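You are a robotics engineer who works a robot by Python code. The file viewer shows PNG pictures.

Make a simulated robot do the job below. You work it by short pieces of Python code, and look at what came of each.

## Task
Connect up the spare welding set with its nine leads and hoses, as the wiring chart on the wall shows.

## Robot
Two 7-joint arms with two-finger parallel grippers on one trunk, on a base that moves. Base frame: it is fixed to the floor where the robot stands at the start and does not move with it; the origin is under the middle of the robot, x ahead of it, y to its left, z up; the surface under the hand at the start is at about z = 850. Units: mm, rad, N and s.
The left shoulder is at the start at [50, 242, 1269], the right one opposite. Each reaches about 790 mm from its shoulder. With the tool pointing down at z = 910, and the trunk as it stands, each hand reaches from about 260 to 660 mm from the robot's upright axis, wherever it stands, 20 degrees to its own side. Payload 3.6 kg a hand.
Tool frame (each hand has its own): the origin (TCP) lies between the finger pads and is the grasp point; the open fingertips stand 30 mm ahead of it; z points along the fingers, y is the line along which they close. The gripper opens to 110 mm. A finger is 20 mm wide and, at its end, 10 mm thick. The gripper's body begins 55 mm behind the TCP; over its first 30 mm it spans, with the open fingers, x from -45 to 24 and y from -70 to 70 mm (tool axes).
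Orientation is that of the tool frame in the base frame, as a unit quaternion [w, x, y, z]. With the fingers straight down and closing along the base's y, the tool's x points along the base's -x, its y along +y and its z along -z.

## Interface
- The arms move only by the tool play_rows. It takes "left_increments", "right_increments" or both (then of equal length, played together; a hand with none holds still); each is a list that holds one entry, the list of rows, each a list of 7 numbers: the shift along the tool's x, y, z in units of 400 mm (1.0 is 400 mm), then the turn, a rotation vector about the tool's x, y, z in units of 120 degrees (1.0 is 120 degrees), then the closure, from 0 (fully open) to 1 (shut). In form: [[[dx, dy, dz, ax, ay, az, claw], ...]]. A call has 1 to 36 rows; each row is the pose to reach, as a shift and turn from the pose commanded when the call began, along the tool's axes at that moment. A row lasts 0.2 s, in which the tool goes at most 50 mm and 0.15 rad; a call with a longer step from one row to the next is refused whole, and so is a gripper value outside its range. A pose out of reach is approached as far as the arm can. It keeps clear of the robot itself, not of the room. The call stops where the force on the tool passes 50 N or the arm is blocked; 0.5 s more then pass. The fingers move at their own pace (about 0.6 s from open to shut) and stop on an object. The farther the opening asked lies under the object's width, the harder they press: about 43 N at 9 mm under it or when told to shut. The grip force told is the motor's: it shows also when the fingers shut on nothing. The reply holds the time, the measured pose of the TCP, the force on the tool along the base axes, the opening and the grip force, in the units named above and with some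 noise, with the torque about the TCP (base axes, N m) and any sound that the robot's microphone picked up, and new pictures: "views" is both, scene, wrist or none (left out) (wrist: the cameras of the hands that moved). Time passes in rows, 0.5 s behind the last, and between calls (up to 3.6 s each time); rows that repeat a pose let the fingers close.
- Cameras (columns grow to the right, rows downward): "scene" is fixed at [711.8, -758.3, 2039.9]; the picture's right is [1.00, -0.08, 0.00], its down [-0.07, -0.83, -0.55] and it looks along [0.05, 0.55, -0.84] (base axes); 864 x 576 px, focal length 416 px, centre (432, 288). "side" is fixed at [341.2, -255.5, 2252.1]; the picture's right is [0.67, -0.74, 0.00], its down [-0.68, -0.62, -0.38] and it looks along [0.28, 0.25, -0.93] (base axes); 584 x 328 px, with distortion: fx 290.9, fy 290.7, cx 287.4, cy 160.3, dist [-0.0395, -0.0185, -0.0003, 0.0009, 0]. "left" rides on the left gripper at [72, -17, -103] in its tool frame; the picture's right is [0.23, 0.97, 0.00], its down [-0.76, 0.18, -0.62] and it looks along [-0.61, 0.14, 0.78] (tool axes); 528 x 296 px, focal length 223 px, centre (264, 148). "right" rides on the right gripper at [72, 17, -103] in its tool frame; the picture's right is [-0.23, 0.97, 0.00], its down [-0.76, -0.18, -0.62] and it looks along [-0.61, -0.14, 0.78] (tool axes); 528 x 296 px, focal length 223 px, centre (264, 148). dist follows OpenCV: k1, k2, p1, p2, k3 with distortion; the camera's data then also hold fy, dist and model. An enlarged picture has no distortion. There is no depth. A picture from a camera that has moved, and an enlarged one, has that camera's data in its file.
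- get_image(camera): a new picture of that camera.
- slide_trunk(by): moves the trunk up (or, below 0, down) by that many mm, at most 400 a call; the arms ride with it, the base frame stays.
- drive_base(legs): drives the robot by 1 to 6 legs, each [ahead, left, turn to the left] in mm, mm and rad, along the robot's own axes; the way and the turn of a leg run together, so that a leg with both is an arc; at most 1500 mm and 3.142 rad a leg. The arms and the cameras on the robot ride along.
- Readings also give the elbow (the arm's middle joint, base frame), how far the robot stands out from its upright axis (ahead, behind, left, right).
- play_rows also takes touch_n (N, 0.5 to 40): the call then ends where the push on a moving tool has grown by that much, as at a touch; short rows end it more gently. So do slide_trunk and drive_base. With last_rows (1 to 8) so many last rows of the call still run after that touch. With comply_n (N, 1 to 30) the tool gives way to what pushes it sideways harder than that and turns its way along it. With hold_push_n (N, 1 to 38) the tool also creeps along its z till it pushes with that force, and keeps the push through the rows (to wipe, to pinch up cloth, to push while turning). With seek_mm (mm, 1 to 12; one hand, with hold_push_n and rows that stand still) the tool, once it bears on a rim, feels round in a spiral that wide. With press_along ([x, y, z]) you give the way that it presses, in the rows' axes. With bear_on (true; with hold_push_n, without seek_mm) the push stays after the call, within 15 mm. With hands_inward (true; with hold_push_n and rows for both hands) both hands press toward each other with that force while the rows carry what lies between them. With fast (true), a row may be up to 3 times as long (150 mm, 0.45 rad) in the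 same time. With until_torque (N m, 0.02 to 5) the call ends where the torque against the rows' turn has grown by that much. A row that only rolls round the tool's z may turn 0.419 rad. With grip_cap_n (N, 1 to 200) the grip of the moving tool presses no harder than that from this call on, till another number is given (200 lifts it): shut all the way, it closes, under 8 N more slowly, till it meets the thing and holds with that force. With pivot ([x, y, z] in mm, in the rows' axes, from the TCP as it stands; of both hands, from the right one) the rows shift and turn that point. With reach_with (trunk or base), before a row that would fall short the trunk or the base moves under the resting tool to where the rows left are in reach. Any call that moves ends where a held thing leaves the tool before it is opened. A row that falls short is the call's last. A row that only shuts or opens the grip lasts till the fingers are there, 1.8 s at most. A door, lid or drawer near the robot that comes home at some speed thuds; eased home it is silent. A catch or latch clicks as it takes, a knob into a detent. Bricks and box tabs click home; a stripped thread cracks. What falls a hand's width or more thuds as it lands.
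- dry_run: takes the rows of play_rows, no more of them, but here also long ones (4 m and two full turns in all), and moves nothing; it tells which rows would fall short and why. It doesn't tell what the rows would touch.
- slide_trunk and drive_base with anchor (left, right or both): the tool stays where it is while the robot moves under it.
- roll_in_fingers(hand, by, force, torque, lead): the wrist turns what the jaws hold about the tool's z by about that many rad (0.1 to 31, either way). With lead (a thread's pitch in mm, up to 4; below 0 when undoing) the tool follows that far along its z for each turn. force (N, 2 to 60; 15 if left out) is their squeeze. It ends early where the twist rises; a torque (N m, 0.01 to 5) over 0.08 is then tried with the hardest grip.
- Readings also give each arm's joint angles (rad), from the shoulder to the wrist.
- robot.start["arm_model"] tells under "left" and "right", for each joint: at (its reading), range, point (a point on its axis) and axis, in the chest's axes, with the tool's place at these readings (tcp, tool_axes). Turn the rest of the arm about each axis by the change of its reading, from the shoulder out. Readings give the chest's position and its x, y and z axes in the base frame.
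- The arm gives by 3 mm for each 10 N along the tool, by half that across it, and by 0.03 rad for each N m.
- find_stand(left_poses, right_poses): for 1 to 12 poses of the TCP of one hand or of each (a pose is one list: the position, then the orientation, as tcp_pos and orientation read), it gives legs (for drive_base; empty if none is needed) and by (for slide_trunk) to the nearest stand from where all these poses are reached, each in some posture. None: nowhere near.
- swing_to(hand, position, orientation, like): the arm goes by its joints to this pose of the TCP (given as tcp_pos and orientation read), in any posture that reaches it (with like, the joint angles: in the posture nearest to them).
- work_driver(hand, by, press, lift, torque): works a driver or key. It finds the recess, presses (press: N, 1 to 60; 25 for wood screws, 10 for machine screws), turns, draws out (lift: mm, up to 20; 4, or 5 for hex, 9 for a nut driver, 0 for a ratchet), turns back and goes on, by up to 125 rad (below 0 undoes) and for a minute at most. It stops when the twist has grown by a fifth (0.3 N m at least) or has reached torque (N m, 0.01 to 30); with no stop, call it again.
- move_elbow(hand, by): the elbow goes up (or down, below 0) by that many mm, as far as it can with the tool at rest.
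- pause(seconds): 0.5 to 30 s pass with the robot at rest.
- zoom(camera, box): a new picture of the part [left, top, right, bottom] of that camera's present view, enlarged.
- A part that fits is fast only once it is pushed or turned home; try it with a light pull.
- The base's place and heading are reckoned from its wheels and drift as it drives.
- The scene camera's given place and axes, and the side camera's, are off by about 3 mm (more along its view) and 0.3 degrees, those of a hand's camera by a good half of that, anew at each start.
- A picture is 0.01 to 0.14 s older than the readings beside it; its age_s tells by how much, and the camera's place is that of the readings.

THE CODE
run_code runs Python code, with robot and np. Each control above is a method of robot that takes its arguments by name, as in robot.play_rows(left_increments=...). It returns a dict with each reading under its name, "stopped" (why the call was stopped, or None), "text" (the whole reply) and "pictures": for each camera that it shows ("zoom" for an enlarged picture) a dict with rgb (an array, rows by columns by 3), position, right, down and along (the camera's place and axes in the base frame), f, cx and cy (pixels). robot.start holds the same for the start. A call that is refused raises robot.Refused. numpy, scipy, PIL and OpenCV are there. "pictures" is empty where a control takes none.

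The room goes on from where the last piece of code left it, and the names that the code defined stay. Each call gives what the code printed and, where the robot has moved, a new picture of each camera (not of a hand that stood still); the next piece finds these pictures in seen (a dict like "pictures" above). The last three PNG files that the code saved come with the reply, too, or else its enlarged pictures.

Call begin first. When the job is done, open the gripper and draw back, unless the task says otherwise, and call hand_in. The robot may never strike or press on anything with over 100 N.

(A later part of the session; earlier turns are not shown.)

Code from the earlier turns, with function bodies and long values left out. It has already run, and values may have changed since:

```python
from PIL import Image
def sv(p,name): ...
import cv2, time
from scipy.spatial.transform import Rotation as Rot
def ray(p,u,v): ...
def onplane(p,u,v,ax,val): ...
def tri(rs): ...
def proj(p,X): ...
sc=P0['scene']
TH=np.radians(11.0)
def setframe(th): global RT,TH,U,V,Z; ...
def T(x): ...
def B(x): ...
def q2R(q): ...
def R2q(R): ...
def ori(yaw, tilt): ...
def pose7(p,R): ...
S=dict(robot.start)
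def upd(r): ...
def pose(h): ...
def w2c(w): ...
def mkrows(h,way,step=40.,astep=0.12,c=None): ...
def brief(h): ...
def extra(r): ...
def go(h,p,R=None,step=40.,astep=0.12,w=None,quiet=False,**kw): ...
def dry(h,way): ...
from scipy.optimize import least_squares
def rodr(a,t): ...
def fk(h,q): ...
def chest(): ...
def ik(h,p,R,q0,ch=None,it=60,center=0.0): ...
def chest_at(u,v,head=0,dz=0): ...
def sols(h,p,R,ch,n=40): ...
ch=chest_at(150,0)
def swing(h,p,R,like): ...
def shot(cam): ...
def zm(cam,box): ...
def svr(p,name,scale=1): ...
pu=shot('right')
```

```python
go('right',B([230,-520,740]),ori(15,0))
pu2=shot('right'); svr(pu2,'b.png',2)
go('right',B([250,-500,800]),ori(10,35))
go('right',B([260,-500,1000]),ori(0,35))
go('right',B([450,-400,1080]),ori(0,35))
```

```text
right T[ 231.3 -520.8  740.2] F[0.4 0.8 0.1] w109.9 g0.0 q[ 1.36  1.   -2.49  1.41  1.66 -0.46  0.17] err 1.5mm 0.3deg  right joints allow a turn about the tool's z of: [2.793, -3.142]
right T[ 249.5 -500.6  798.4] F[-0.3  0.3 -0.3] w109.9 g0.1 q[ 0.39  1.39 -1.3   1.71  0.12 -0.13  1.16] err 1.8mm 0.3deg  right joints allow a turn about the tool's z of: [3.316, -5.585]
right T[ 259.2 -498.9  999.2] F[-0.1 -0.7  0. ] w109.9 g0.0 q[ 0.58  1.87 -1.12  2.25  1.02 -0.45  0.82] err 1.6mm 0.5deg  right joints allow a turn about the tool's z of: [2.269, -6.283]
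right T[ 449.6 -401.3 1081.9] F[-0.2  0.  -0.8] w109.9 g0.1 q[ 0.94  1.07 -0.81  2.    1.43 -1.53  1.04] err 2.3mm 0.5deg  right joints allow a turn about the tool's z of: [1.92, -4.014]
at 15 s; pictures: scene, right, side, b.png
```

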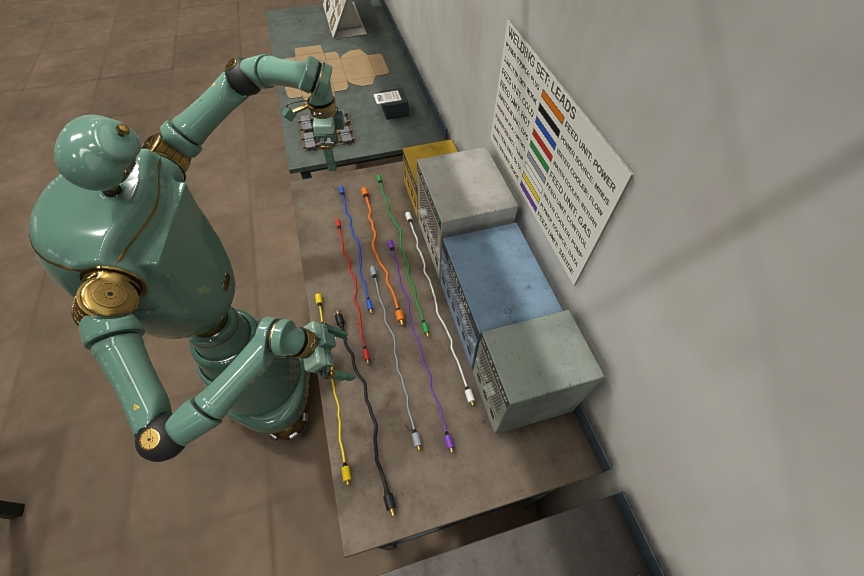

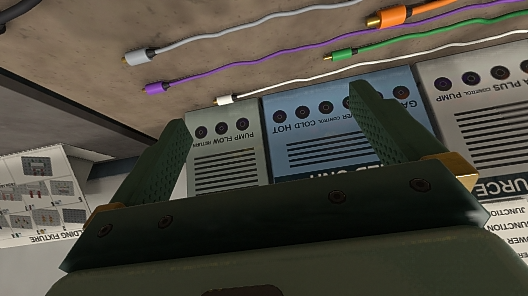

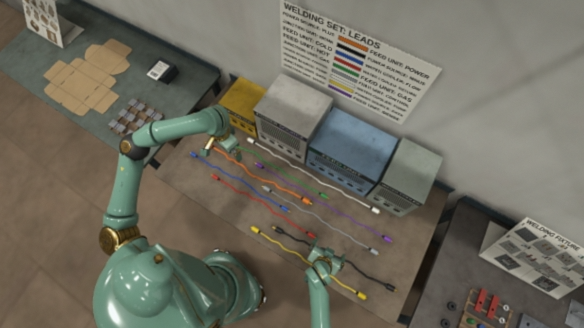

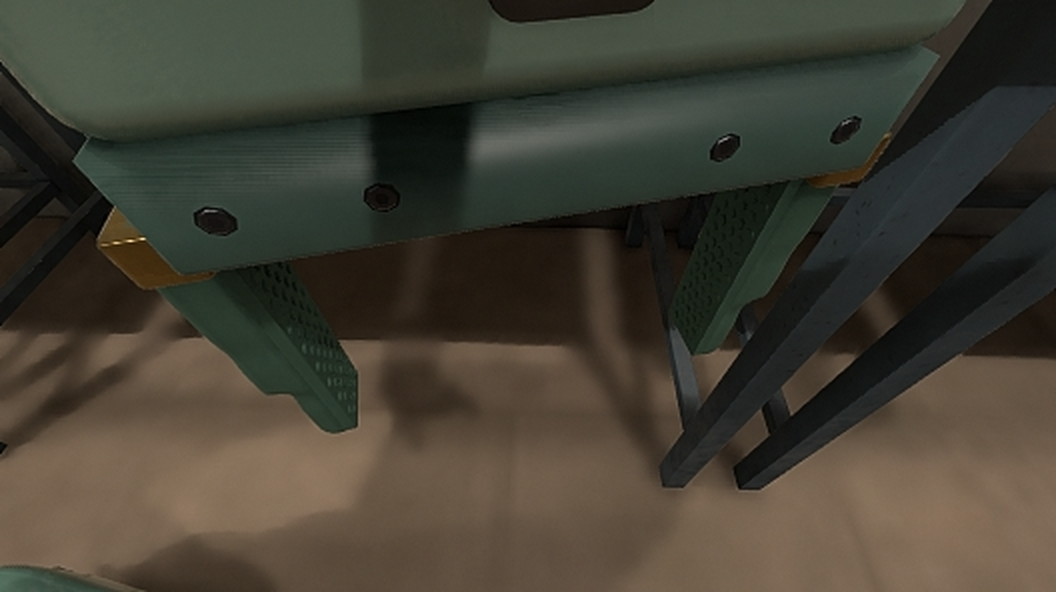

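```python
print('leg',T(onplane(pu2,191.5,52.5,2,0)),T(onplane(pu2,153,52,2,0)))
print('leg left',T(onplane(pu,527-100,295-259,2,0)))
for zz in (50,200): print('base',[onplane(sc,*a,2,zz).round(0) for a in [(311,350),(308,410),(285,437),(240,425)]])
q,e,m,el=ik('left',B([450,400,1080]),ori(0,35),[0.94,1.07,-0.81,2,1.43,-1.53,1.04]);print(q,e)
dry('left',[(B([450,350,1080]),ori(0,35))])
z=zm('scene',[170,250,350,450]); sv(z,'a.png')
z=zm('side',[80,200,300,328]); sv(z,'b.png')
```

```text
leg [ 393.988 -776.853    0.   ] [ 397.033 -914.939    0.   ]
leg left [993.618 499.854   0.   ]
base [array([161., 209.,  50.]), array([ 170., -106.,   50.]), array([  74., -224.,   50.]), array([-143., -151.,   50.])]
base [array([202., 136., 200.]), array([ 211., -155.,  200.]), array([ 122., -264.,  200.]), array([ -78., -197.,  200.])]
[ 0.639  1.963 -0.936  2.285  1.244 -0.776  1.202] 0.00020232812519249032
6 every row is in reach
at 15 s; pictures: scene, side, a.png, b.png
```

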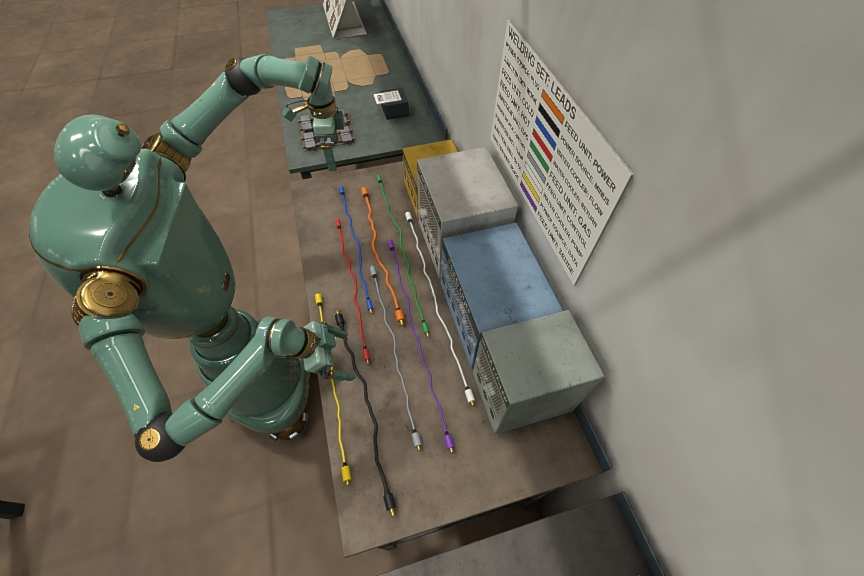

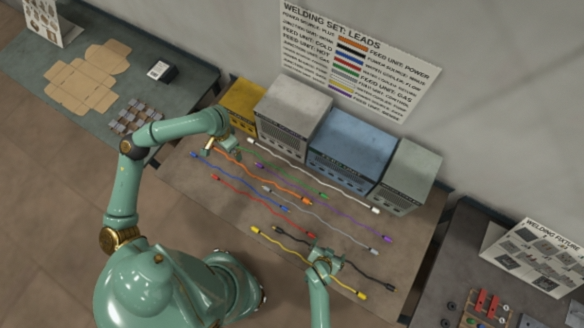

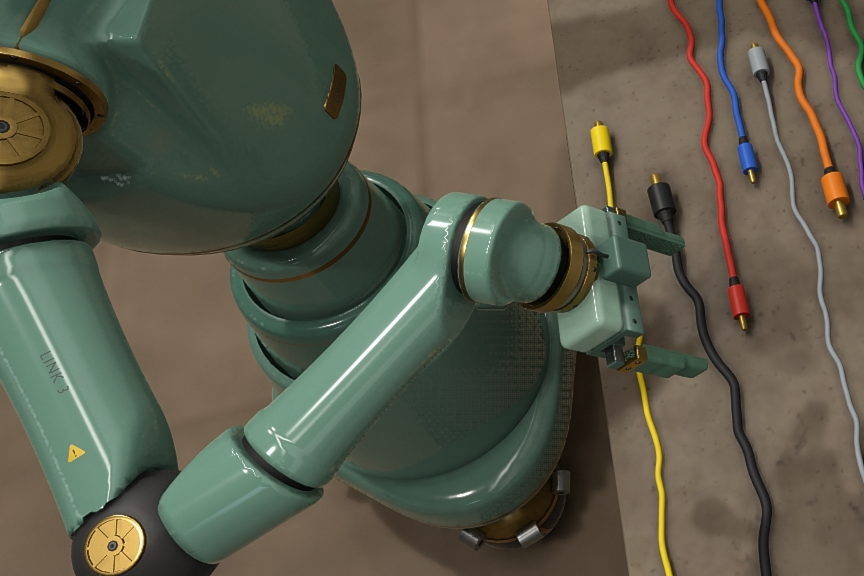

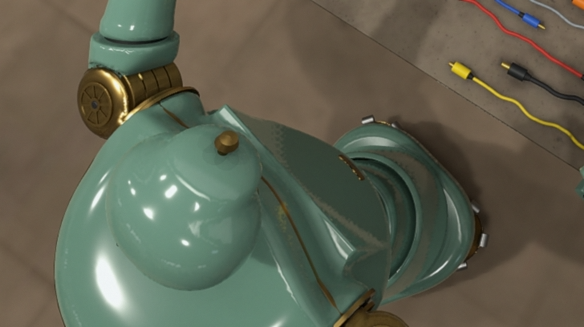

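```python
def drive(u,v,head=0,**kw):
    x,y,th=S['robot x, y, heading']; d=B([u,v,0])[:2]-[x,y]
    dl=np.array([[np.cos(th),np.sin(th)],[-np.sin(th),np.cos(th)]])@d
    dth=TH+np.radians(head)-th
    legs=[[float(dl[0]),float(dl[1]),0.0]]
    if abs(dth)>0.02: legs.append([0,0,float(dth)])
    r=upd(robot.drive_base(legs=legs,**kw))
    x,y,th=S['robot x, y, heading']; print('base',T([x,y,0]).round(1),round(np.degrees(th-TH),2),r['stopped'],extra(r)); return r
go('left',B([480,300,1100]),ori(-11,35))
go('right',B([400,-400,1100]),ori(-11,35))
drive(130,0)
print(brief('left'));print(brief('right'),S['chest position'],S['stands out'])
```

```text
left T[ 481.4  299.8 1100.7] F[-0.3  0.6 -1.1] w110.0 g0.1 q[ 1.64  1.6  -1.62  2.33  1.44 -1.28  1.2 ] err 1.6mm 0.2deg  left joints allow a turn about the tool's z of: [4.189, -1.745]
right T[ 400.4 -400.7 1100.4] F[0.6 0.6 0.7] w109.9 g0.0 q[ 0.95  1.19 -0.82  2.22  1.44 -1.68  1.42] err 0.9mm 0.4deg  right joints allow a turn about the tool's z of: [1.571, -4.363]
base [130.    2.1   0. ] -0.33 None 
left T[ 545.4  386.9 1101.4] F[-0.1 -1.2  0.5] w110.0 g0.0 q[ 1.64  1.61 -1.62  2.33  1.44 -1.28  1.2 ]
right T[ 600.4 -316.3 1099.5] F[ 0.7 -0.  -0.9] w109.9 g0.1 q[ 0.95  1.19 -0.82  2.22  1.44 -1.68  1.42] [159.2, 30.8, 1273.3] [495.0, 277.0, 620.0, 598.0]
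at 22 s; pictures: scene, right, left, side
```

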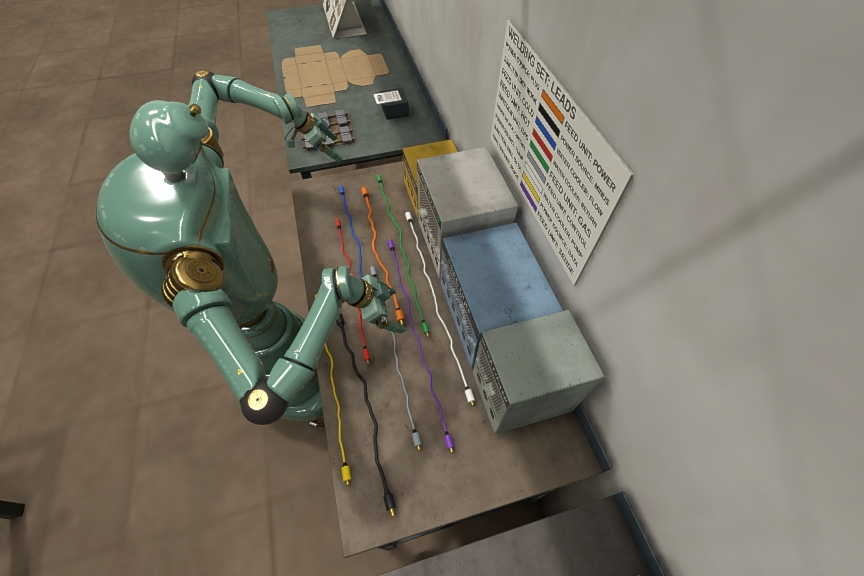

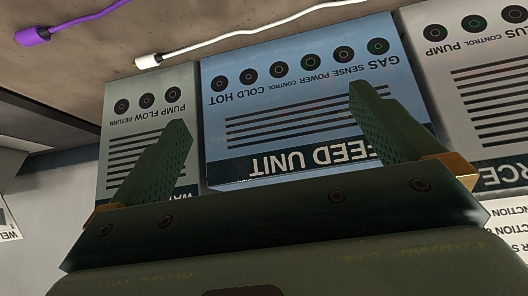

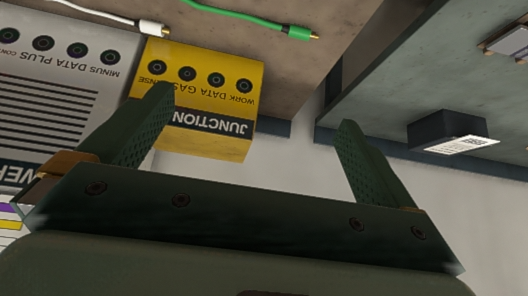

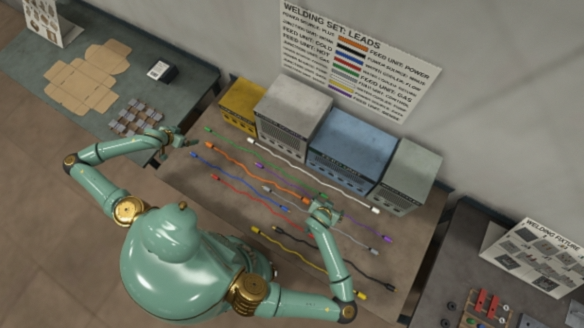

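```python
def projN(p,X):
    q=X-np.array(p['position'],float); zc_=q@p['along']
    x=q@p['right']/zc_;y=q@p['down']/zc_
    if 'dist' in p and p['dist'] is not None:
        k=p['dist'];r2=x*x+y*y;s=1+k[0]*r2+k[1]*r2*r2
        x,y=x*s+2*k[2]*x*y+k[3]*(r2+2*x*x),y*s+k[2]*(r2+2*y*y)+2*k[3]*x*y
    out=np.stack([p['cx']+p['f']*x,p['cy']+p.get('fy',p['f'])*y],-1)
    out[zc_<1]=-1e4
    return out
def rect(p,c,e1,e2,w,h,res):
    a=(np.arange(int(w/res))+0.5)*res-w/2; b=(np.arange(int(h/res))+0.5)*res-h/2
    X=np.array(c)[None,None]+a[None,:,None]*e1+b[:,None,None]*e2
    m=projN(p,X).astype(np.float32)-0.5
    return cv2.remap(np.ascontiguousarray(p['rgb']),m[...,0],m[...,1],cv2.INTER_CUBIC)
def zoompts(cam,full,pts,pad=3):
    uv=projN(full,np.array(pts,float)); H,W=full['rgb'].shape[:2]
    l,t=np.maximum(uv.min(0)-pad,0); r_,b=np.minimum(uv.max(0)+pad,[W,H])
    return zm(cam,[l,t,r_,b])
pr=shot('right');pl=shot('left')
for a in [(121,105),(147,100),(174,94),(219,83),(249,76),(279,69),(311,62),(344,54),(378,46),(436,33),(475,23),(514,14)]: print(T(onplane(dict(pr,position=T(pr['position']),right=T(pr['right']),down=T(pr['down']),along=T(pr['along'])),*a,0,800)@RT.T))
def onU(p,a,b,u):
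    o,d=ray(p,a,b);o=T(o);d=T(d);return o+d*(u-o[0])/d[0]
for a in [(14,42),(46,47),(77,51),(108,56),(157,67),(187,73),(216,80),(245,86)]: print(onU(pl,*a,800))
def panel(cam,full,v0,v1,res=0.35,u=800,z0=850,z1=970):
    zz=zoompts(cam,full,[B([u,v,z]) for v in(v0,v1) for z in (z0,z1)])
    return rect(zz,B([u,(v0+v1)/2,(z0+z1)/2]),-V,-Z,abs(v1-v0),z1-z0,res)
Image.fromarray(panel('right',pr,-110,-450)).save('a.png')
Image.fromarray(panel('right',pr,-430,-660)).save('b.png')
Image.fromarray(panel('left',pl,390,0)).save('c.png')
```

```text
[ 800.    -601.272  914.657]
[ 800.    -547.755  916.822]
[ 800.    -494.438  917.356]
[ 800.    -409.956  916.253]
[ 800.    -356.508  916.192]
[ 800.    -305.192  916.133]
[ 800.    -252.827  916.928]
[ 800.    -200.808  916.313]
[ 800.    -149.524  916.13 ]
[800.    -67.222 916.933]
[800.    -14.338 915.358]
[800.     35.635 915.473]
[800.     -4.769 929.72 ]
[800.     40.548 926.202]
[800.     85.727 921.079]
[800.    133.474 917.644]
[800.    214.677 918.029]
[800.    266.483 916.803]
[800.    318.987 918.024]
[800.    373.041 917.211]
at 22 s; pictures: a.png, b.png, c.png
```

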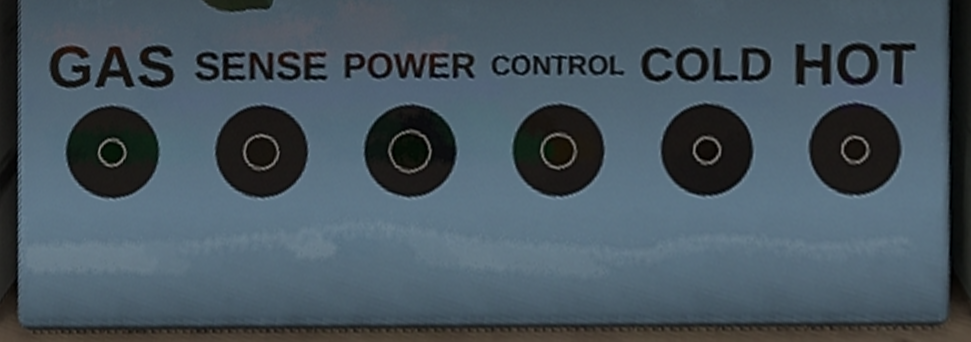

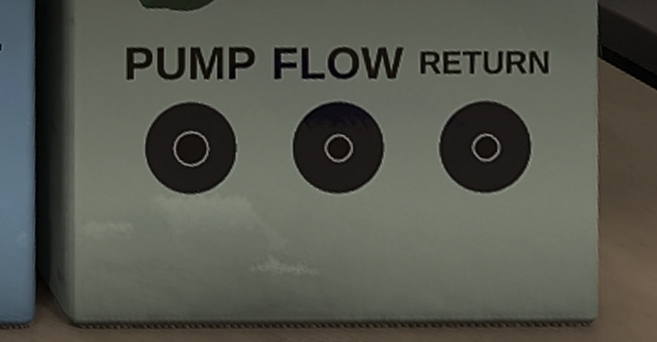

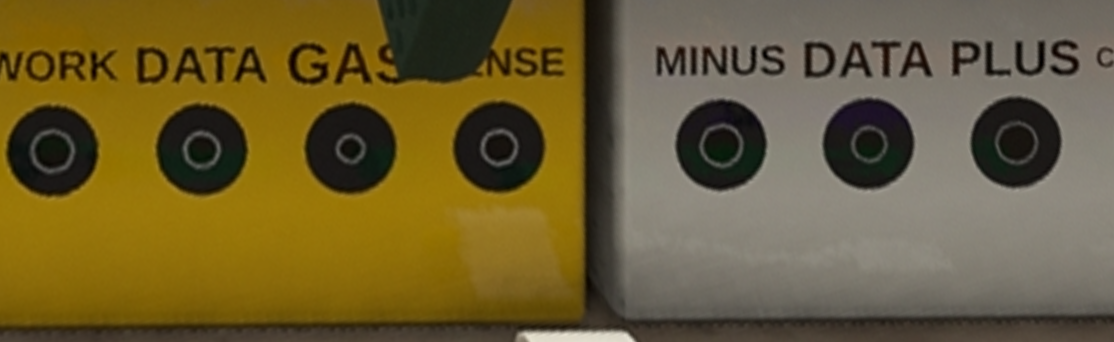

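```python
SOCK={'J_WORK':372,'J_DATA':319,'J_GAS':267,'J_SENSE':215,'P_MINUS':137,'P_DATA':85,'P_PLUS':35,'P_CONTROL':-15,'P_PUMP':-67,'F_GAS':-149,'F_SENSE':-201,'F_POWER':-253,'F_CONTROL':-305,'F_COLD':-357,'F_HOT':-409,'C_PUMP':-496,'C_FLOW':-548,'C_RETURN':-600}
SOCK={k:np.array([800.,v,917.]) for k,v in SOCK.items()}
def fitcircle(P):
    A=np.c_[2*P,np.ones(len(P))];s=np.linalg.lstsq(A,(P**2).sum(1),rcond=None)[0];return s[:2],np.sqrt(s[2]+s[:2]@s[:2])
def find_disc(im,res,r0=16.,search=12):
    g=cv2.GaussianBlur(im.astype(np.float32).max(2),(0,0),0.35/res); n=g.shape[0]
    rr=r0/res; k=int(rr*1.25)+1; yy,xx=np.mgrid[-k:k+1,-k:k+1]; d=np.hypot(xx,yy)
    a=((d>rr*1.04)&(d<rr*1.22)).astype(np.float32); b=((d>rr*0.7)&(d<rr*0.96)).astype(np.float32)
    sc_=cv2.filter2D(np.log(g+15),-1,a/a.sum()-b/b.sum())
    yy,xx=np.mgrid[:n,:n]; sc_[np.hypot(xx-n/2,yy-n/2)>search/res]=-9
    cy,cx=np.unravel_index(sc_.argmax(),sc_.shape); c=np.array([cx,cy],float)
    an=np.linspace(0,2*np.pi,90,endpoint=False); rs=np.arange(rr*0.78,rr*1.2,0.25)
    pr_=cv2.remap(g,(c[0]+np.cos(an)[:,None]*rs).astype(np.float32),(c[1]+np.sin(an)[:,None]*rs).astype(np.float32),cv2.INTER_LINEAR)
    gr=np.gradient(cv2.GaussianBlur(pr_,(9,1),0),axis=1); j=gr.argmax(1); st=gr.max(1)
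    P=c+np.c_[np.cos(an),np.sin(an)]*rs[j][:,None]; ok=st>0.45*np.percentile(st,75)
    for it in range(5):
        if ok.sum()<8: return None
        cc,r_=fitcircle(P[ok]); e=np.abs(np.linalg.norm(P-cc,axis=1)-r_)*res; ok=(st>0.45*np.percentile(st,75))&(e<max(0.5,1.5-0.4*it))
    return (cc+0.5-n/2)*res,r_*res,ok.mean(),sc_.max()
def handmask_ok(full,h,X):
    uv=proj(full,X)
    if not(12<uv[0]<516 and 10<uv[1]<230): return False
    edge=(205-(uv[0]-100)*0.145) if h=='right' else (205-(428-uv[0])*0.145)
    return uv[1]<edge-14
def see_socks(h,names=None,save=None,search=12):
    full=shot(h); out={}; ims=[]
    for k in (names or SOCK):
        X=B(SOCK[k])
        if (X-full['position'])@full['along']<40 or not handmask_ok(full,h,X): continue
        zz=zoompts(h,full,[X+a*V+b*Z for a in(-32,32) for b in(-32,32)],1)
        im=rect(zz,X,-V,-Z,64,64,0.25); f=find_disc(im,0.25,search=search)
        if f is None: continue
        c,r_,fr,s_=f; Xm=X-V*c[0]-Z*c[1]
        good=fr>0.6 and 14<r_<18 and s_>0.3
        im=im.copy(); cv2.circle(im,tuple(int(round(x)) for x in (c/0.25+128)),int(r_/0.25),(0,255,0) if good else (255,0,0),1); cv2.putText(im,k,(3,250),0,0.6,(255,255,255),1); ims.append(im)
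        if good: out[k]=dict(X=Xm,r=r_,fr=fr,cam={a:np.array(zz[a],float) for a in('position','right','down','along')})
    if save and ims:
        while len(ims)%4 and len(ims)>4: ims.append(ims[0]*0)
        Image.fromarray(np.vstack([np.hstack(ims[i:i+4]) for i in range(0,len(ims),4)])).save(save)
    return out
OBS=[]
t0=time.time()
for h,f in(('right','a.png'),('left','b.png')):
    o=see_socks(h,save=f); OBS.append((h,o))
    for k,v in o.items(): print(h,k,T(v['X']).round(1),round(v['r'],2),round(v['fr'],2),v['cam']['position'])
print(time.time()-t0)
for i in range(4):
    r=upd(robot.pause(seconds=0.5)); print(r['right_tcp_pos'],r['right_orientation'],r['right_ft_force'],r['t'])
```

```text
right P_PLUS [800.   36.5 916. ] 16.16 0.87 [ 530.5 -200.2 1143. ]
right P_CONTROL [800.  -15.9 916.2] 16.16 1.0 [ 530.5 -200.2 1143. ]
right P_PUMP [800.  -68.1 916.4] 16.09 1.0 [ 530.5 -200.2 1143. ]
right F_GAS [ 800.  -149.4  916.8] 16.18 1.0 [ 530.5 -200.2 1143. ]
right F_SENSE [ 800.  -201.6  916.9] 16.09 1.0 [ 530.5 -200.2 1143. ]
right F_POWER [ 800.  -253.6  917.2] 16.09 1.0 [ 530.5 -200.2 1143. ]
right F_CONTROL [ 800.  -305.6  917.4] 16.03 1.0 [ 530.5 -200.2 1143. ]
right F_COLD [ 800.  -357.5  917.6] 16.05 1.0 [ 530.5 -200.2 1143. ]
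right F_HOT [ 800.  -409.3  917.7] 16.03 1.0 [ 530.5 -200.2 1143. ]
right C_PUMP [ 800.  -496.8  918.2] 16.01 1.0 [ 530.5 -200.2 1143. ]
right C_FLOW [ 800.  -548.5  918.2] 15.97 1.0 [ 530.5 -200.2 1143. ]
right C_RETURN [ 800.  -599.8  918.5] 16.01 1.0 [ 530.5 -200.2 1143. ]
left J_WORK [800.  371.7 917.1] 16.12 1.0 [ 348.4  444.5 1143.7]
left J_DATA [800.  319.3 917.6] 16.08 1.0 [ 348.4  444.5 1143.7]
left J_GAS [800.  267.3 918. ] 16.05 1.0 [ 348.4  444.5 1143.7]
left J_SENSE [800.  215.2 918.5] 16.0 1.0 [ 348.4  444.5 1143.7]
left P_MINUS [800.  137.6 919.2] 16.0 1.0 [ 348.4  444.5 1143.7]
left P_DATA [800.   86.  919.6] 16.0 1.0 [ 348.4  444.5 1143.7]
left P_PLUS [800.   34.5 920.2] 15.95 1.0 [ 348.4  444.5 1143.7]
10.598736763000488
[649.7, -195.0, 1099.6] [0.301, -0.091, 0.949, 0.028] [0.2, -1.6, -0.3] 22.3
[649.6, -195.0, 1099.6] [0.301, -0.091, 0.949, 0.028] [0.4, 0.4, 0.0] 22.8
[649.6, -195.0, 1099.7] [0.301, -0.091, 0.949, 0.028] [0.2, -1.2, -0.1] 23.3
[649.6, -195.0, 1099.7] [0.301, -0.091, 0.949, 0.028] [0.8, 0.1, -0.8] 23.8
at 24 s; pictures: scene, side, a.png, b.png
```

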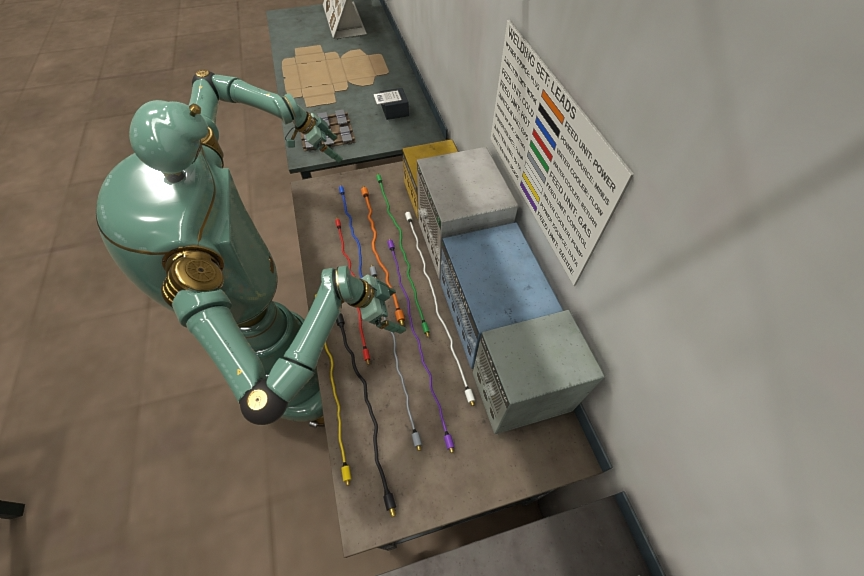

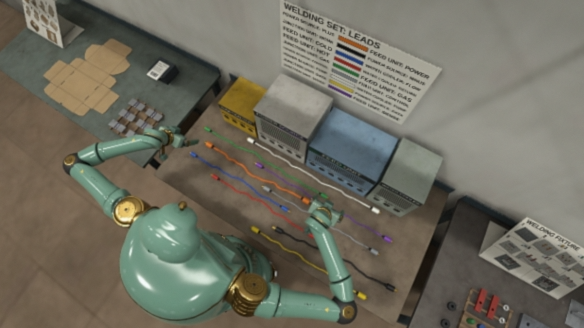

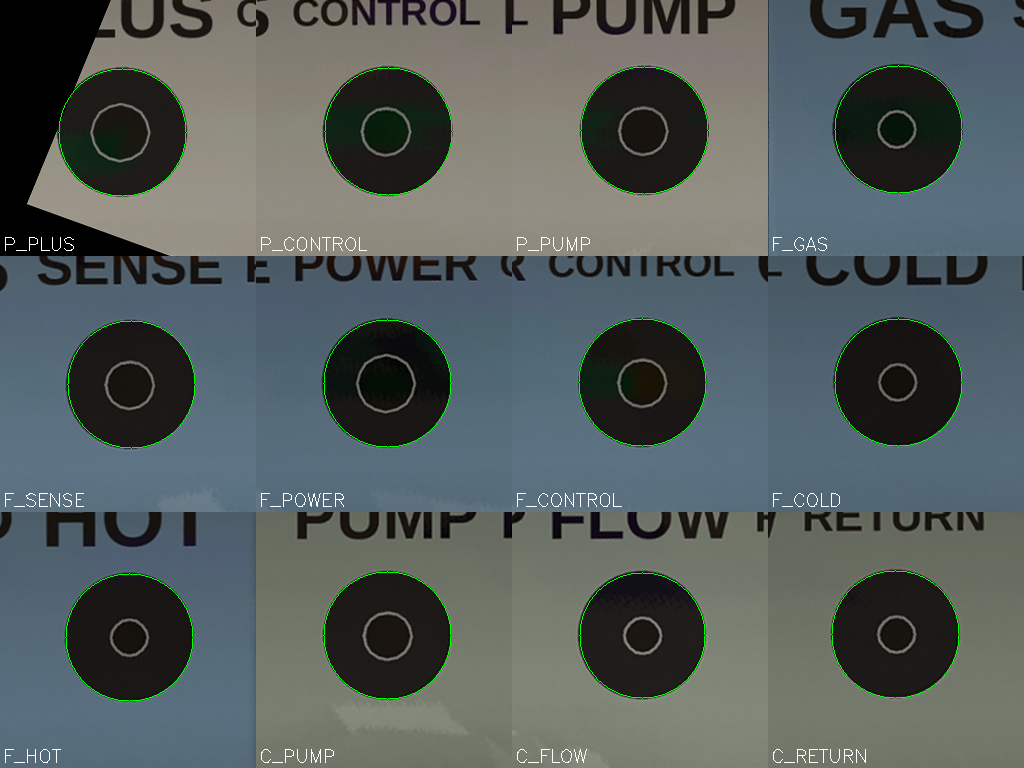

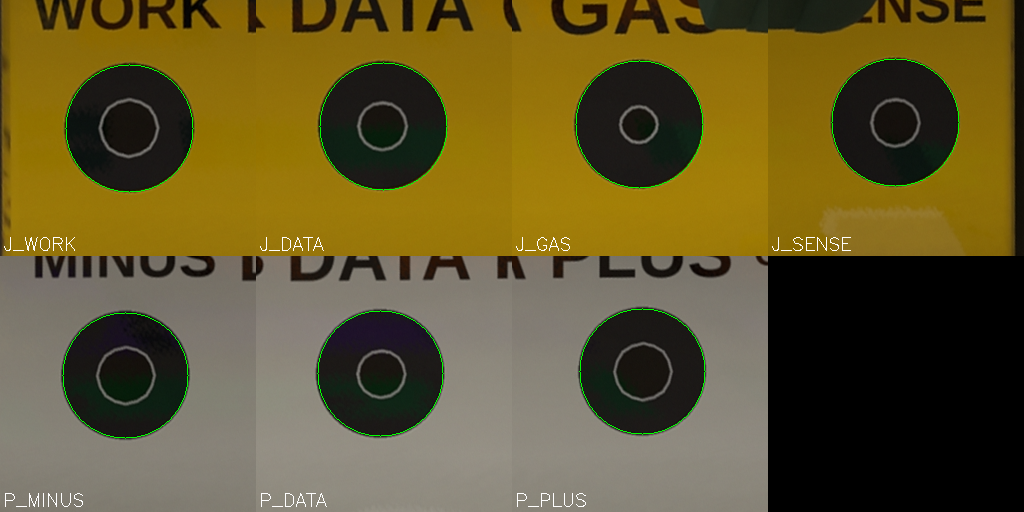

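```python
def grab_obs(h,near=None):
    o=see_socks(h,names=near); OBS.append((h,o)); print('  ',h,{k:tuple(T(v['X'])[1:].round(1).tolist()) for k,v in o.items()}); return o
names=list(SOCK)
def nearest(v,n=8): return sorted(names,key=lambda k:abs(SOCK[k][1]-v))[:n]
for p,y,t in [([700,-300,970],0,35),([690,-430,970],-30,35),([690,-150,1000],35,30),([680,-200,990],0,55)]:
    go('right',B(p),ori(y,t)); grab_obs('right',nearest(p[1]+y*2))
go('right',B([600,-320,1050]),ori(0,35))
for p,y,t in [([690,230,970],0,35),([690,330,1000],-35,30),([690,120,970],20,35),([680,50,990],-10,55)]:
    go('left',B(p),ori(y,t)); grab_obs('left',nearest(p[1]+y*2))
```

```text
right T[ 699.6 -300.9  970.1] F[-1.  -0.3 -0.4] w109.9 g0.0 q[ 0.84  0.84 -0.91  1.71  1.06 -1.38  1.14] err 1.0mm 0.2deg  right joints allow a turn about the tool's z of: [2.793, -4.363]
   right {'F_CONTROL': (-305.2, 916.8), 'F_POWER': (-253.5, 916.7), 'F_COLD': (-356.9, 917.0), 'F_GAS': (-149.3, 916.3), 'C_PUMP': (-495.4, 917.5)}
right T[ 691.6 -429.4  969.2] F[-0.  -0.2  0. ] w109.9 g0.0 q[ 0.8   0.94 -0.82  1.6   1.02 -1.5   1.5 ] err 1.9mm 0.3deg  right joints allow a turn about the tool's z of: [3.142, -4.712]
   right {'C_PUMP': (-497.6, 919.0), 'C_FLOW': (-548.9, 919.2), 'C_RETURN': (-599.9, 919.3), 'F_COLD': (-359.0, 918.7), 'F_CONTROL': (-307.2, 918.6)}
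right T[ 689.6 -147.7 1000.2] F[-1.4  0.8 -0.8] w109.9 g0.0 q[ 1.    0.61 -0.99  1.68  1.37 -1.51  0.7 ] err 2.3mm 0.3deg  right joints allow a turn about the tool's z of: [2.793, -3.665]
   right {'P_PUMP': (-69.7, 916.4), 'P_CONTROL': (-17.7, 916.3), 'F_GAS': (-150.7, 916.6), 'P_PLUS': (34.6, 916.1), 'F_SENSE': (-202.6, 916.8), 'F_POWER': (-254.4, 916.9)}
right T[ 681.2 -200.8  990.5] F[ 0.  -0.3 -0.2] w109.9 g0.0 q[ 0.66  0.67 -0.89  1.94  0.49 -1.4   1.42] err 1.5mm 0.4deg  right joints allow a turn about the tool's z of: [2.618, -5.585]
   right {'F_SENSE': (-202.8, 917.6), 'F_GAS': (-150.7, 917.6), 'F_POWER': (-254.8, 917.7), 'F_CONTROL': (-306.5, 917.7), 'P_PUMP': (-69.6, 917.5), 'F_COLD': (-358.4, 917.7), 'P_CONTROL': (-17.6, 917.4), 'F_HOT': (-410.2, 917.8)}
right T[ 599.7 -318.8 1049.5] F[ 0.5  0.2 -0.1] w109.9 g0.1 q[ 0.68  1.13 -0.68  2.2   1.27 -1.61  1.36] err 1.3mm 0.5deg  right joints allow a turn about the tool's z of: [1.745, -4.363]
left T[690.  228.9 968.1] F[-0.6 -0.1 -0.5] w110.0 g0.0 q[ 1.41  0.81 -1.73  1.77  1.05 -1.2   1.6 ] err 2.2mm 0.3deg  left joints allow a turn about the tool's z of: [4.887, -1.571]
   left {'J_SENSE': (216.7, 916.9), 'J_GAS': (269.2, 916.5), 'J_DATA': (321.8, 916.2), 'P_DATA': (86.6, 917.8), 'P_PLUS': (34.8, 918.1)}
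left T[ 690.3  330.1 1001. ] F[ 1.  -0.2  0.3] w110.0 g0.0 q[ 1.49  1.06 -1.69  1.57  1.8  -0.92  0.12] err 1.0mm 0.6deg  left joints allow a turn about the tool's z of: [3.142, -3.142]
   left {'J_GAS': (263.9, 914.4), 'J_SENSE': (211.2, 914.6), 'J_DATA': (316.9, 914.1), 'J_WORK': (370.0, 913.8), 'P_MINUS': (132.3, 915.1)}
left T[690.2 119.6 967.6] F[ 0.3  0.3 -0.2] w110.0 g0.1 q[ 1.46  0.39 -1.78  1.6   1.25 -1.64  2.25] err 2.5mm 0.3deg  left joints allow a turn about the tool's z of: [5.411, -0.873]
   left {'P_MINUS': (138.3, 916.9), 'J_SENSE': (217.1, 916.3), 'P_DATA': (86.2, 917.2), 'J_GAS': (270.0, 915.9), 'P_PLUS': (34.0, 917.6), 'P_CONTROL': (-17.9, 917.9)}
left T[680.4  49.7 991. ] F[-0.6 -0.5 -1.1] w110.0 g0.0 q[ 1.44  0.42 -1.87  1.8   0.64 -1.38  2.09] err 1.1mm 0.2deg  left joints allow a turn about the tool's z of: [5.585, -2.269]
   left {'P_PLUS': (33.8, 916.1), 'P_CONTROL': (-18.5, 916.5), 'P_DATA': (86.4, 915.8), 'P_PUMP': (-70.5, 916.8), 'P_MINUS': (139.0, 915.4), 'F_GAS': (-151.3, 917.3), 'J_SENSE': (218.4, 914.9), 'F_SENSE': (-203.0, 917.7)}
at 40 s; pictures: scene, right, left, side, 146_zoom.png, 147_zoom.png, 148_zoom.png
```

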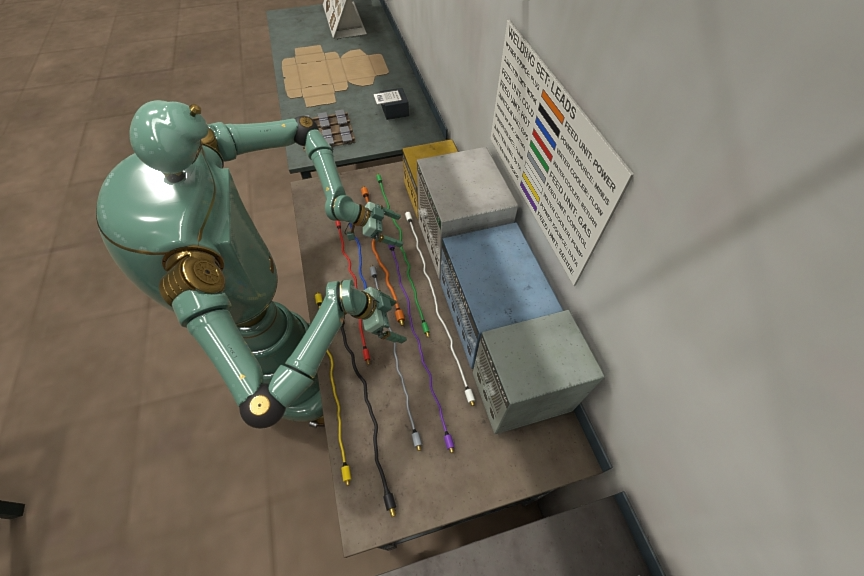

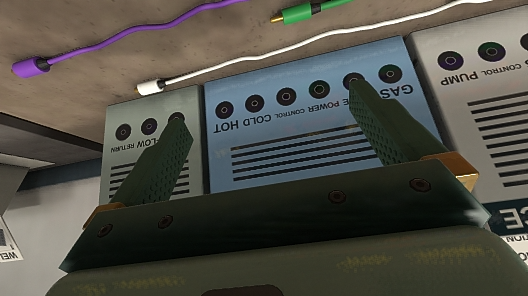

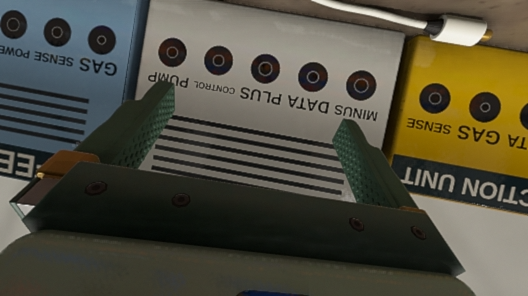

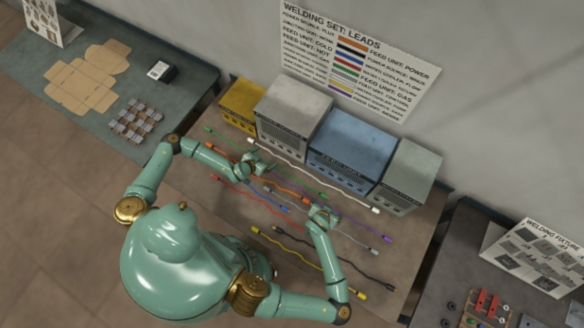

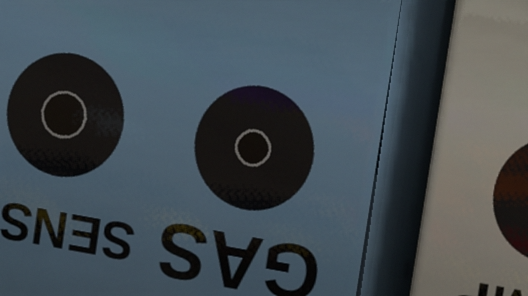

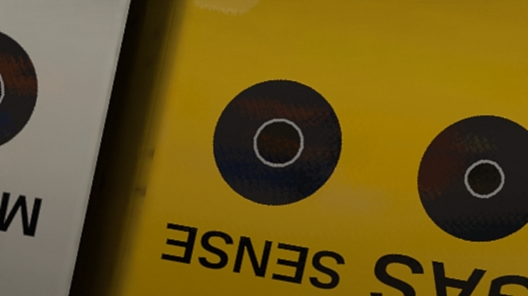

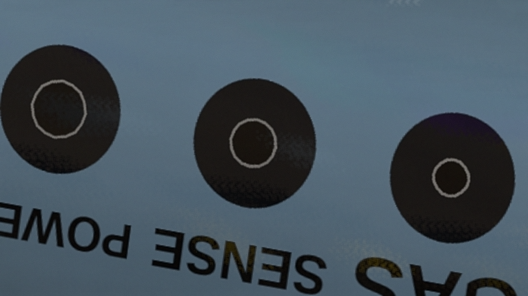

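```python
UN={'J':[k for k in names if k[0]=='J'],'P':[k for k in names if k[0]=='P'],'F':[k for k in names if k[0]=='F'],'C':[k for k in names if k[0]=='C']}
def sockmodel(x):
    out={}
    for i,(un,ks) in enumerate(UN.items()):
        u0,v0,ya=x[3*i:3*i+3]
        for j,k in enumerate(ks):
            s=((len(ks)-1)/2-j)*x[13]; out[k]=np.array([u0-s*ya,v0+s,x[12]])
    return out
def camR(c): return np.c_[c['right'],c['down'],c['along']]
def res_ba(x,pv=(0.5,0.0015)):
    sm=sockmodel(x);r=[]
    for n,(h,o) in enumerate(OBS):
        cc=x[14:20] if h=='left' else x[20:26]; dv=x[26+6*n:32+6*n]
        for k,v in o.items():
            Rc=camR(v['cam']);pc=v['cam']['position']; m=Rc.T@(v['X']-pc); m=m[:2]/m[2]
            R2=Rc@Rot.from_rotvec(cc[3:]+dv[3:]).as_matrix(); p2=pc+Rc@(cc[:3]+dv[:3]); q=R2.T@(B(sm[k])-p2)
            r+=list((q[:2]/q[2]-m)*q[2]/0.2)
        r+=list(dv[:3]/pv[0])+list(dv[3:]/pv[1])
    for cc in (x[14:20],x[20:26]): r+=list(cc[:3]/1.5)+list(cc[3:]/0.003)
    return np.array(r)
x0=np.r_[800,293,0,800,35,0,800,-279,0,800,-548,0,917,52,np.zeros(12+6*len(OBS))]
sol=least_squares(res_ba,x0,x_scale='jac'); x=sol.x
print(np.sqrt(np.mean(sol.fun**2)));print(x[:14].reshape(-1)[:12].reshape(4,3),x[12:14]);print('L',x[14:17],np.degrees(x[17:20]));print('R',x[20:23],np.degrees(x[23:26]))
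print(np.c_[x[26:].reshape(-1,6)[:,:3],np.degrees(x[26:].reshape(-1,6)[:,3:])])
print(np.sqrt(np.diag(np.linalg.inv(sol.jac.T@sol.jac)))[:26])
Image.fromarray(np.zeros((8,8,3),np.uint8)).save('a.png')
```

```text
0.42087925844755336
[[ 796.589  294.814    0.004]
 [ 798.018   35.07     0.006]
 [ 799.916 -279.606    0.006]
 [ 801.679 -549.587    0.006]] [916.534  51.962]
L [ 1.659 -0.604 -0.267] [ 0.03  -0.08   0.219]
R [-0.132 -0.867 -0.528] [-0.002  0.11  -0.007]
[[-0.423  0.049  0.473 -0.026 -0.037  0.007]
 [ 0.069 -0.396 -0.122  0.089 -0.008  0.062]
 [-0.396  0.5   -0.111 -0.058 -0.077  0.04 ]
 [ 0.053 -0.731 -0.26   0.074 -0.003 -0.034]
 [ 0.548  0.324 -0.119 -0.029  0.082 -0.023]
 [ 0.204 -0.239 -0.042  0.039  0.063  0.009]
 [-0.467 -0.291 -0.422  0.046 -0.084  0.   ]
 [ 0.694  0.2    0.194 -0.054  0.129 -0.039]
 [ 0.188  0.029 -0.137 -0.011  0.015  0.024]
 [-0.299  0.391  0.457 -0.062 -0.072  0.007]]
[0.696 0.685 0.003 0.606 0.579 0.002 0.625 0.633 0.002 0.861 0.913 0.003 0.895 0.067 0.688 0.881 0.615 0.002 0.001 0.001 0.614 0.849 0.611 0.002 0.002 0.001]
at 40 s; pictures: a.png
```

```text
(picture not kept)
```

```python
CAMC={'left':x[14:20].copy(),'right':x[20:26].copy()}
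sm=sockmodel(x); SB={k:B(v) for k,v in sm.items()}
Pk=np.array(list(SB.values())); dd=Pk[0]-Pk[-1]; th=np.arctan2(-dd[0],dd[1]); setframe(th); print(np.degrees(th))
O=np.zeros(3)
def T(x): return RT.T@(np.array(x,float)-O)
def B(x): return RT@np.array(x,float)+O
def Tv(x): return RT.T@np.array(x,float)
O=U*(np.mean(Pk@U)-800)+V*4.5*0
SOCK={k:np.r_[800.,T(v)[1],916.5] for k,v in SB.items()}; print({k:T(v).round(1).tolist() for k,v in SB.items()},O)
def brief(h):
    p,R=pose(h)
    return f"{h} T{T(p).round(1)} F{Tv(S[h+'_ft_force']).round(1)} w{S[h+'_grip_width']} g{S[h+'_grip_force']} q{np.array(S[h+'_joint angles']).round(2)}"
def extra(r):
    ls=[l for l in r['text'].split('\n') if not l.startswith(('t:','left_','right_','trunk travel','robot x','stands out','chest ')) and 'joints allow' not in l]
    return ' | '.join(ls)
def fixcam(cam,p):
    p=dict(p)
    for a in('position','right','down','along'): p[a]=np.array(p[a],float)
    if cam in CAMC:
        cc=CAMC[cam];Rc=camR(p);p['position']=p['position']+Rc@cc[:3];R2=Rc@Rot.from_rotvec(cc[3:]).as_matrix();p['right'],p['down'],p['along']=R2.T
    p['cam']=cam
    return p
def shot(cam): return fixcam(cam,robot.get_image(camera=cam)['pictures'][cam])
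def zm(cam,box): return fixcam(cam,robot.zoom(camera=cam,box=[float(b) for b in box])['pictures']['zoom'])
def topview(cam,c,w=120,h=120,res=0.25,full=None,grid=10):
    # picture: up = +U (toward units), left = +V
    full=full or shot(cam); X=B(c)
    zz=zoompts(cam,full,[X+a*V*w/2+b*U*h/2 for a in(-1,1) for b in(-1,1)],1)
    im=rect(zz,X,-V,-U,w,h,res).copy()
    if grid: drawgrid(im,c,w,h,res,grid)
    return im,zz
def drawgrid(im,c,w,h,res,grid):
    for v in np.arange(np.ceil((c[1]-w/2)/grid)*grid,c[1]+w/2,grid):
        px=int((c[1]-v+w/2)/res); cv2.line(im,(px,0),(px,8),(255,255,255),1)
        if round(v/grid)%2==0: cv2.putText(im,str(int(v)),(px-14,22),0,0.4,(255,255,255),1)
        for u in np.arange(np.ceil((c[0]-h/2)/grid)*grid,c[0]+h/2,grid):
            py=int((c[0]-u+h/2)/res); cv2.circle(im,(px,py),1,(0,255,255),-1)
    for u in np.arange(np.ceil((c[0]-h/2)/grid)*grid,c[0]+h/2,grid):
        py=int((c[0]-u+h/2)/res); cv2.line(im,(0,py),(8,py),(255,255,255),1)
        if round(u/grid)%2==0: cv2.putText(im,str(int(u)),(10,py+4),0,0.4,(255,255,255),1)
go('left',B([730,200,990]),ori(0,0))
im,z1=topview('left',[755,205,865],160,120,0.2); Image.fromarray(im).save('a.png')
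go('left',B([690,215,930]),ori(0,30))
im,z2=topview('left',[755,205,865],160,120,0.2); Image.fromarray(im).save('b.png'); svr(z2,'c.png',2)
```

```text
11.435413714279338
{'J_WORK': [800.2, 368.1, 916.5], 'J_DATA': [800.1, 316.1, 916.5], 'J_GAS': [800.0, 264.2, 916.5], 'J_SENSE': [799.9, 212.2, 916.5], 'P_MINUS': [799.9, 134.3, 916.5], 'P_DATA': [799.9, 82.4, 916.5], 'P_PLUS': [799.9, 30.4, 916.5], 'P_CONTROL': [799.9, -21.6, 916.5], 'P_PUMP': [799.9, -73.5, 916.5], 'F_GAS': [799.9, -154.4, 916.5], 'F_SENSE': [799.9, -206.3, 916.5], 'F_POWER': [800.0, -258.3, 916.5], 'F_CONTROL': [800.0, -310.3, 916.5], 'F_COLD': [800.0, -362.2, 916.5], 'F_HOT': [800.0, -414.2, 916.5], 'C_PUMP': [800.2, -502.3, 916.5], 'C_FLOW': [800.2, -554.3, 916.5], 'C_RETURN': [800.2, -606.2, 916.5]} [-1.677 -0.339  0.   ]
left T[731.2 200.4 988.5] F[ 0.1 -0.3  0.3] w110.0 g0.0 q[ 1.6   0.39 -1.82  0.98  2.15 -1.58  1.05] err 2.0mm 0.5deg  
left T[688.8 214.5 931. ] F[-0.5  1.   0.6] w110.0 g0.0 q[ 1.52  0.7  -1.96  1.68  1.12 -1.08  1.65] err 1.6mm 0.5deg
at 44 s; pictures: scene, left, side, a.png, b.png, c.png
```

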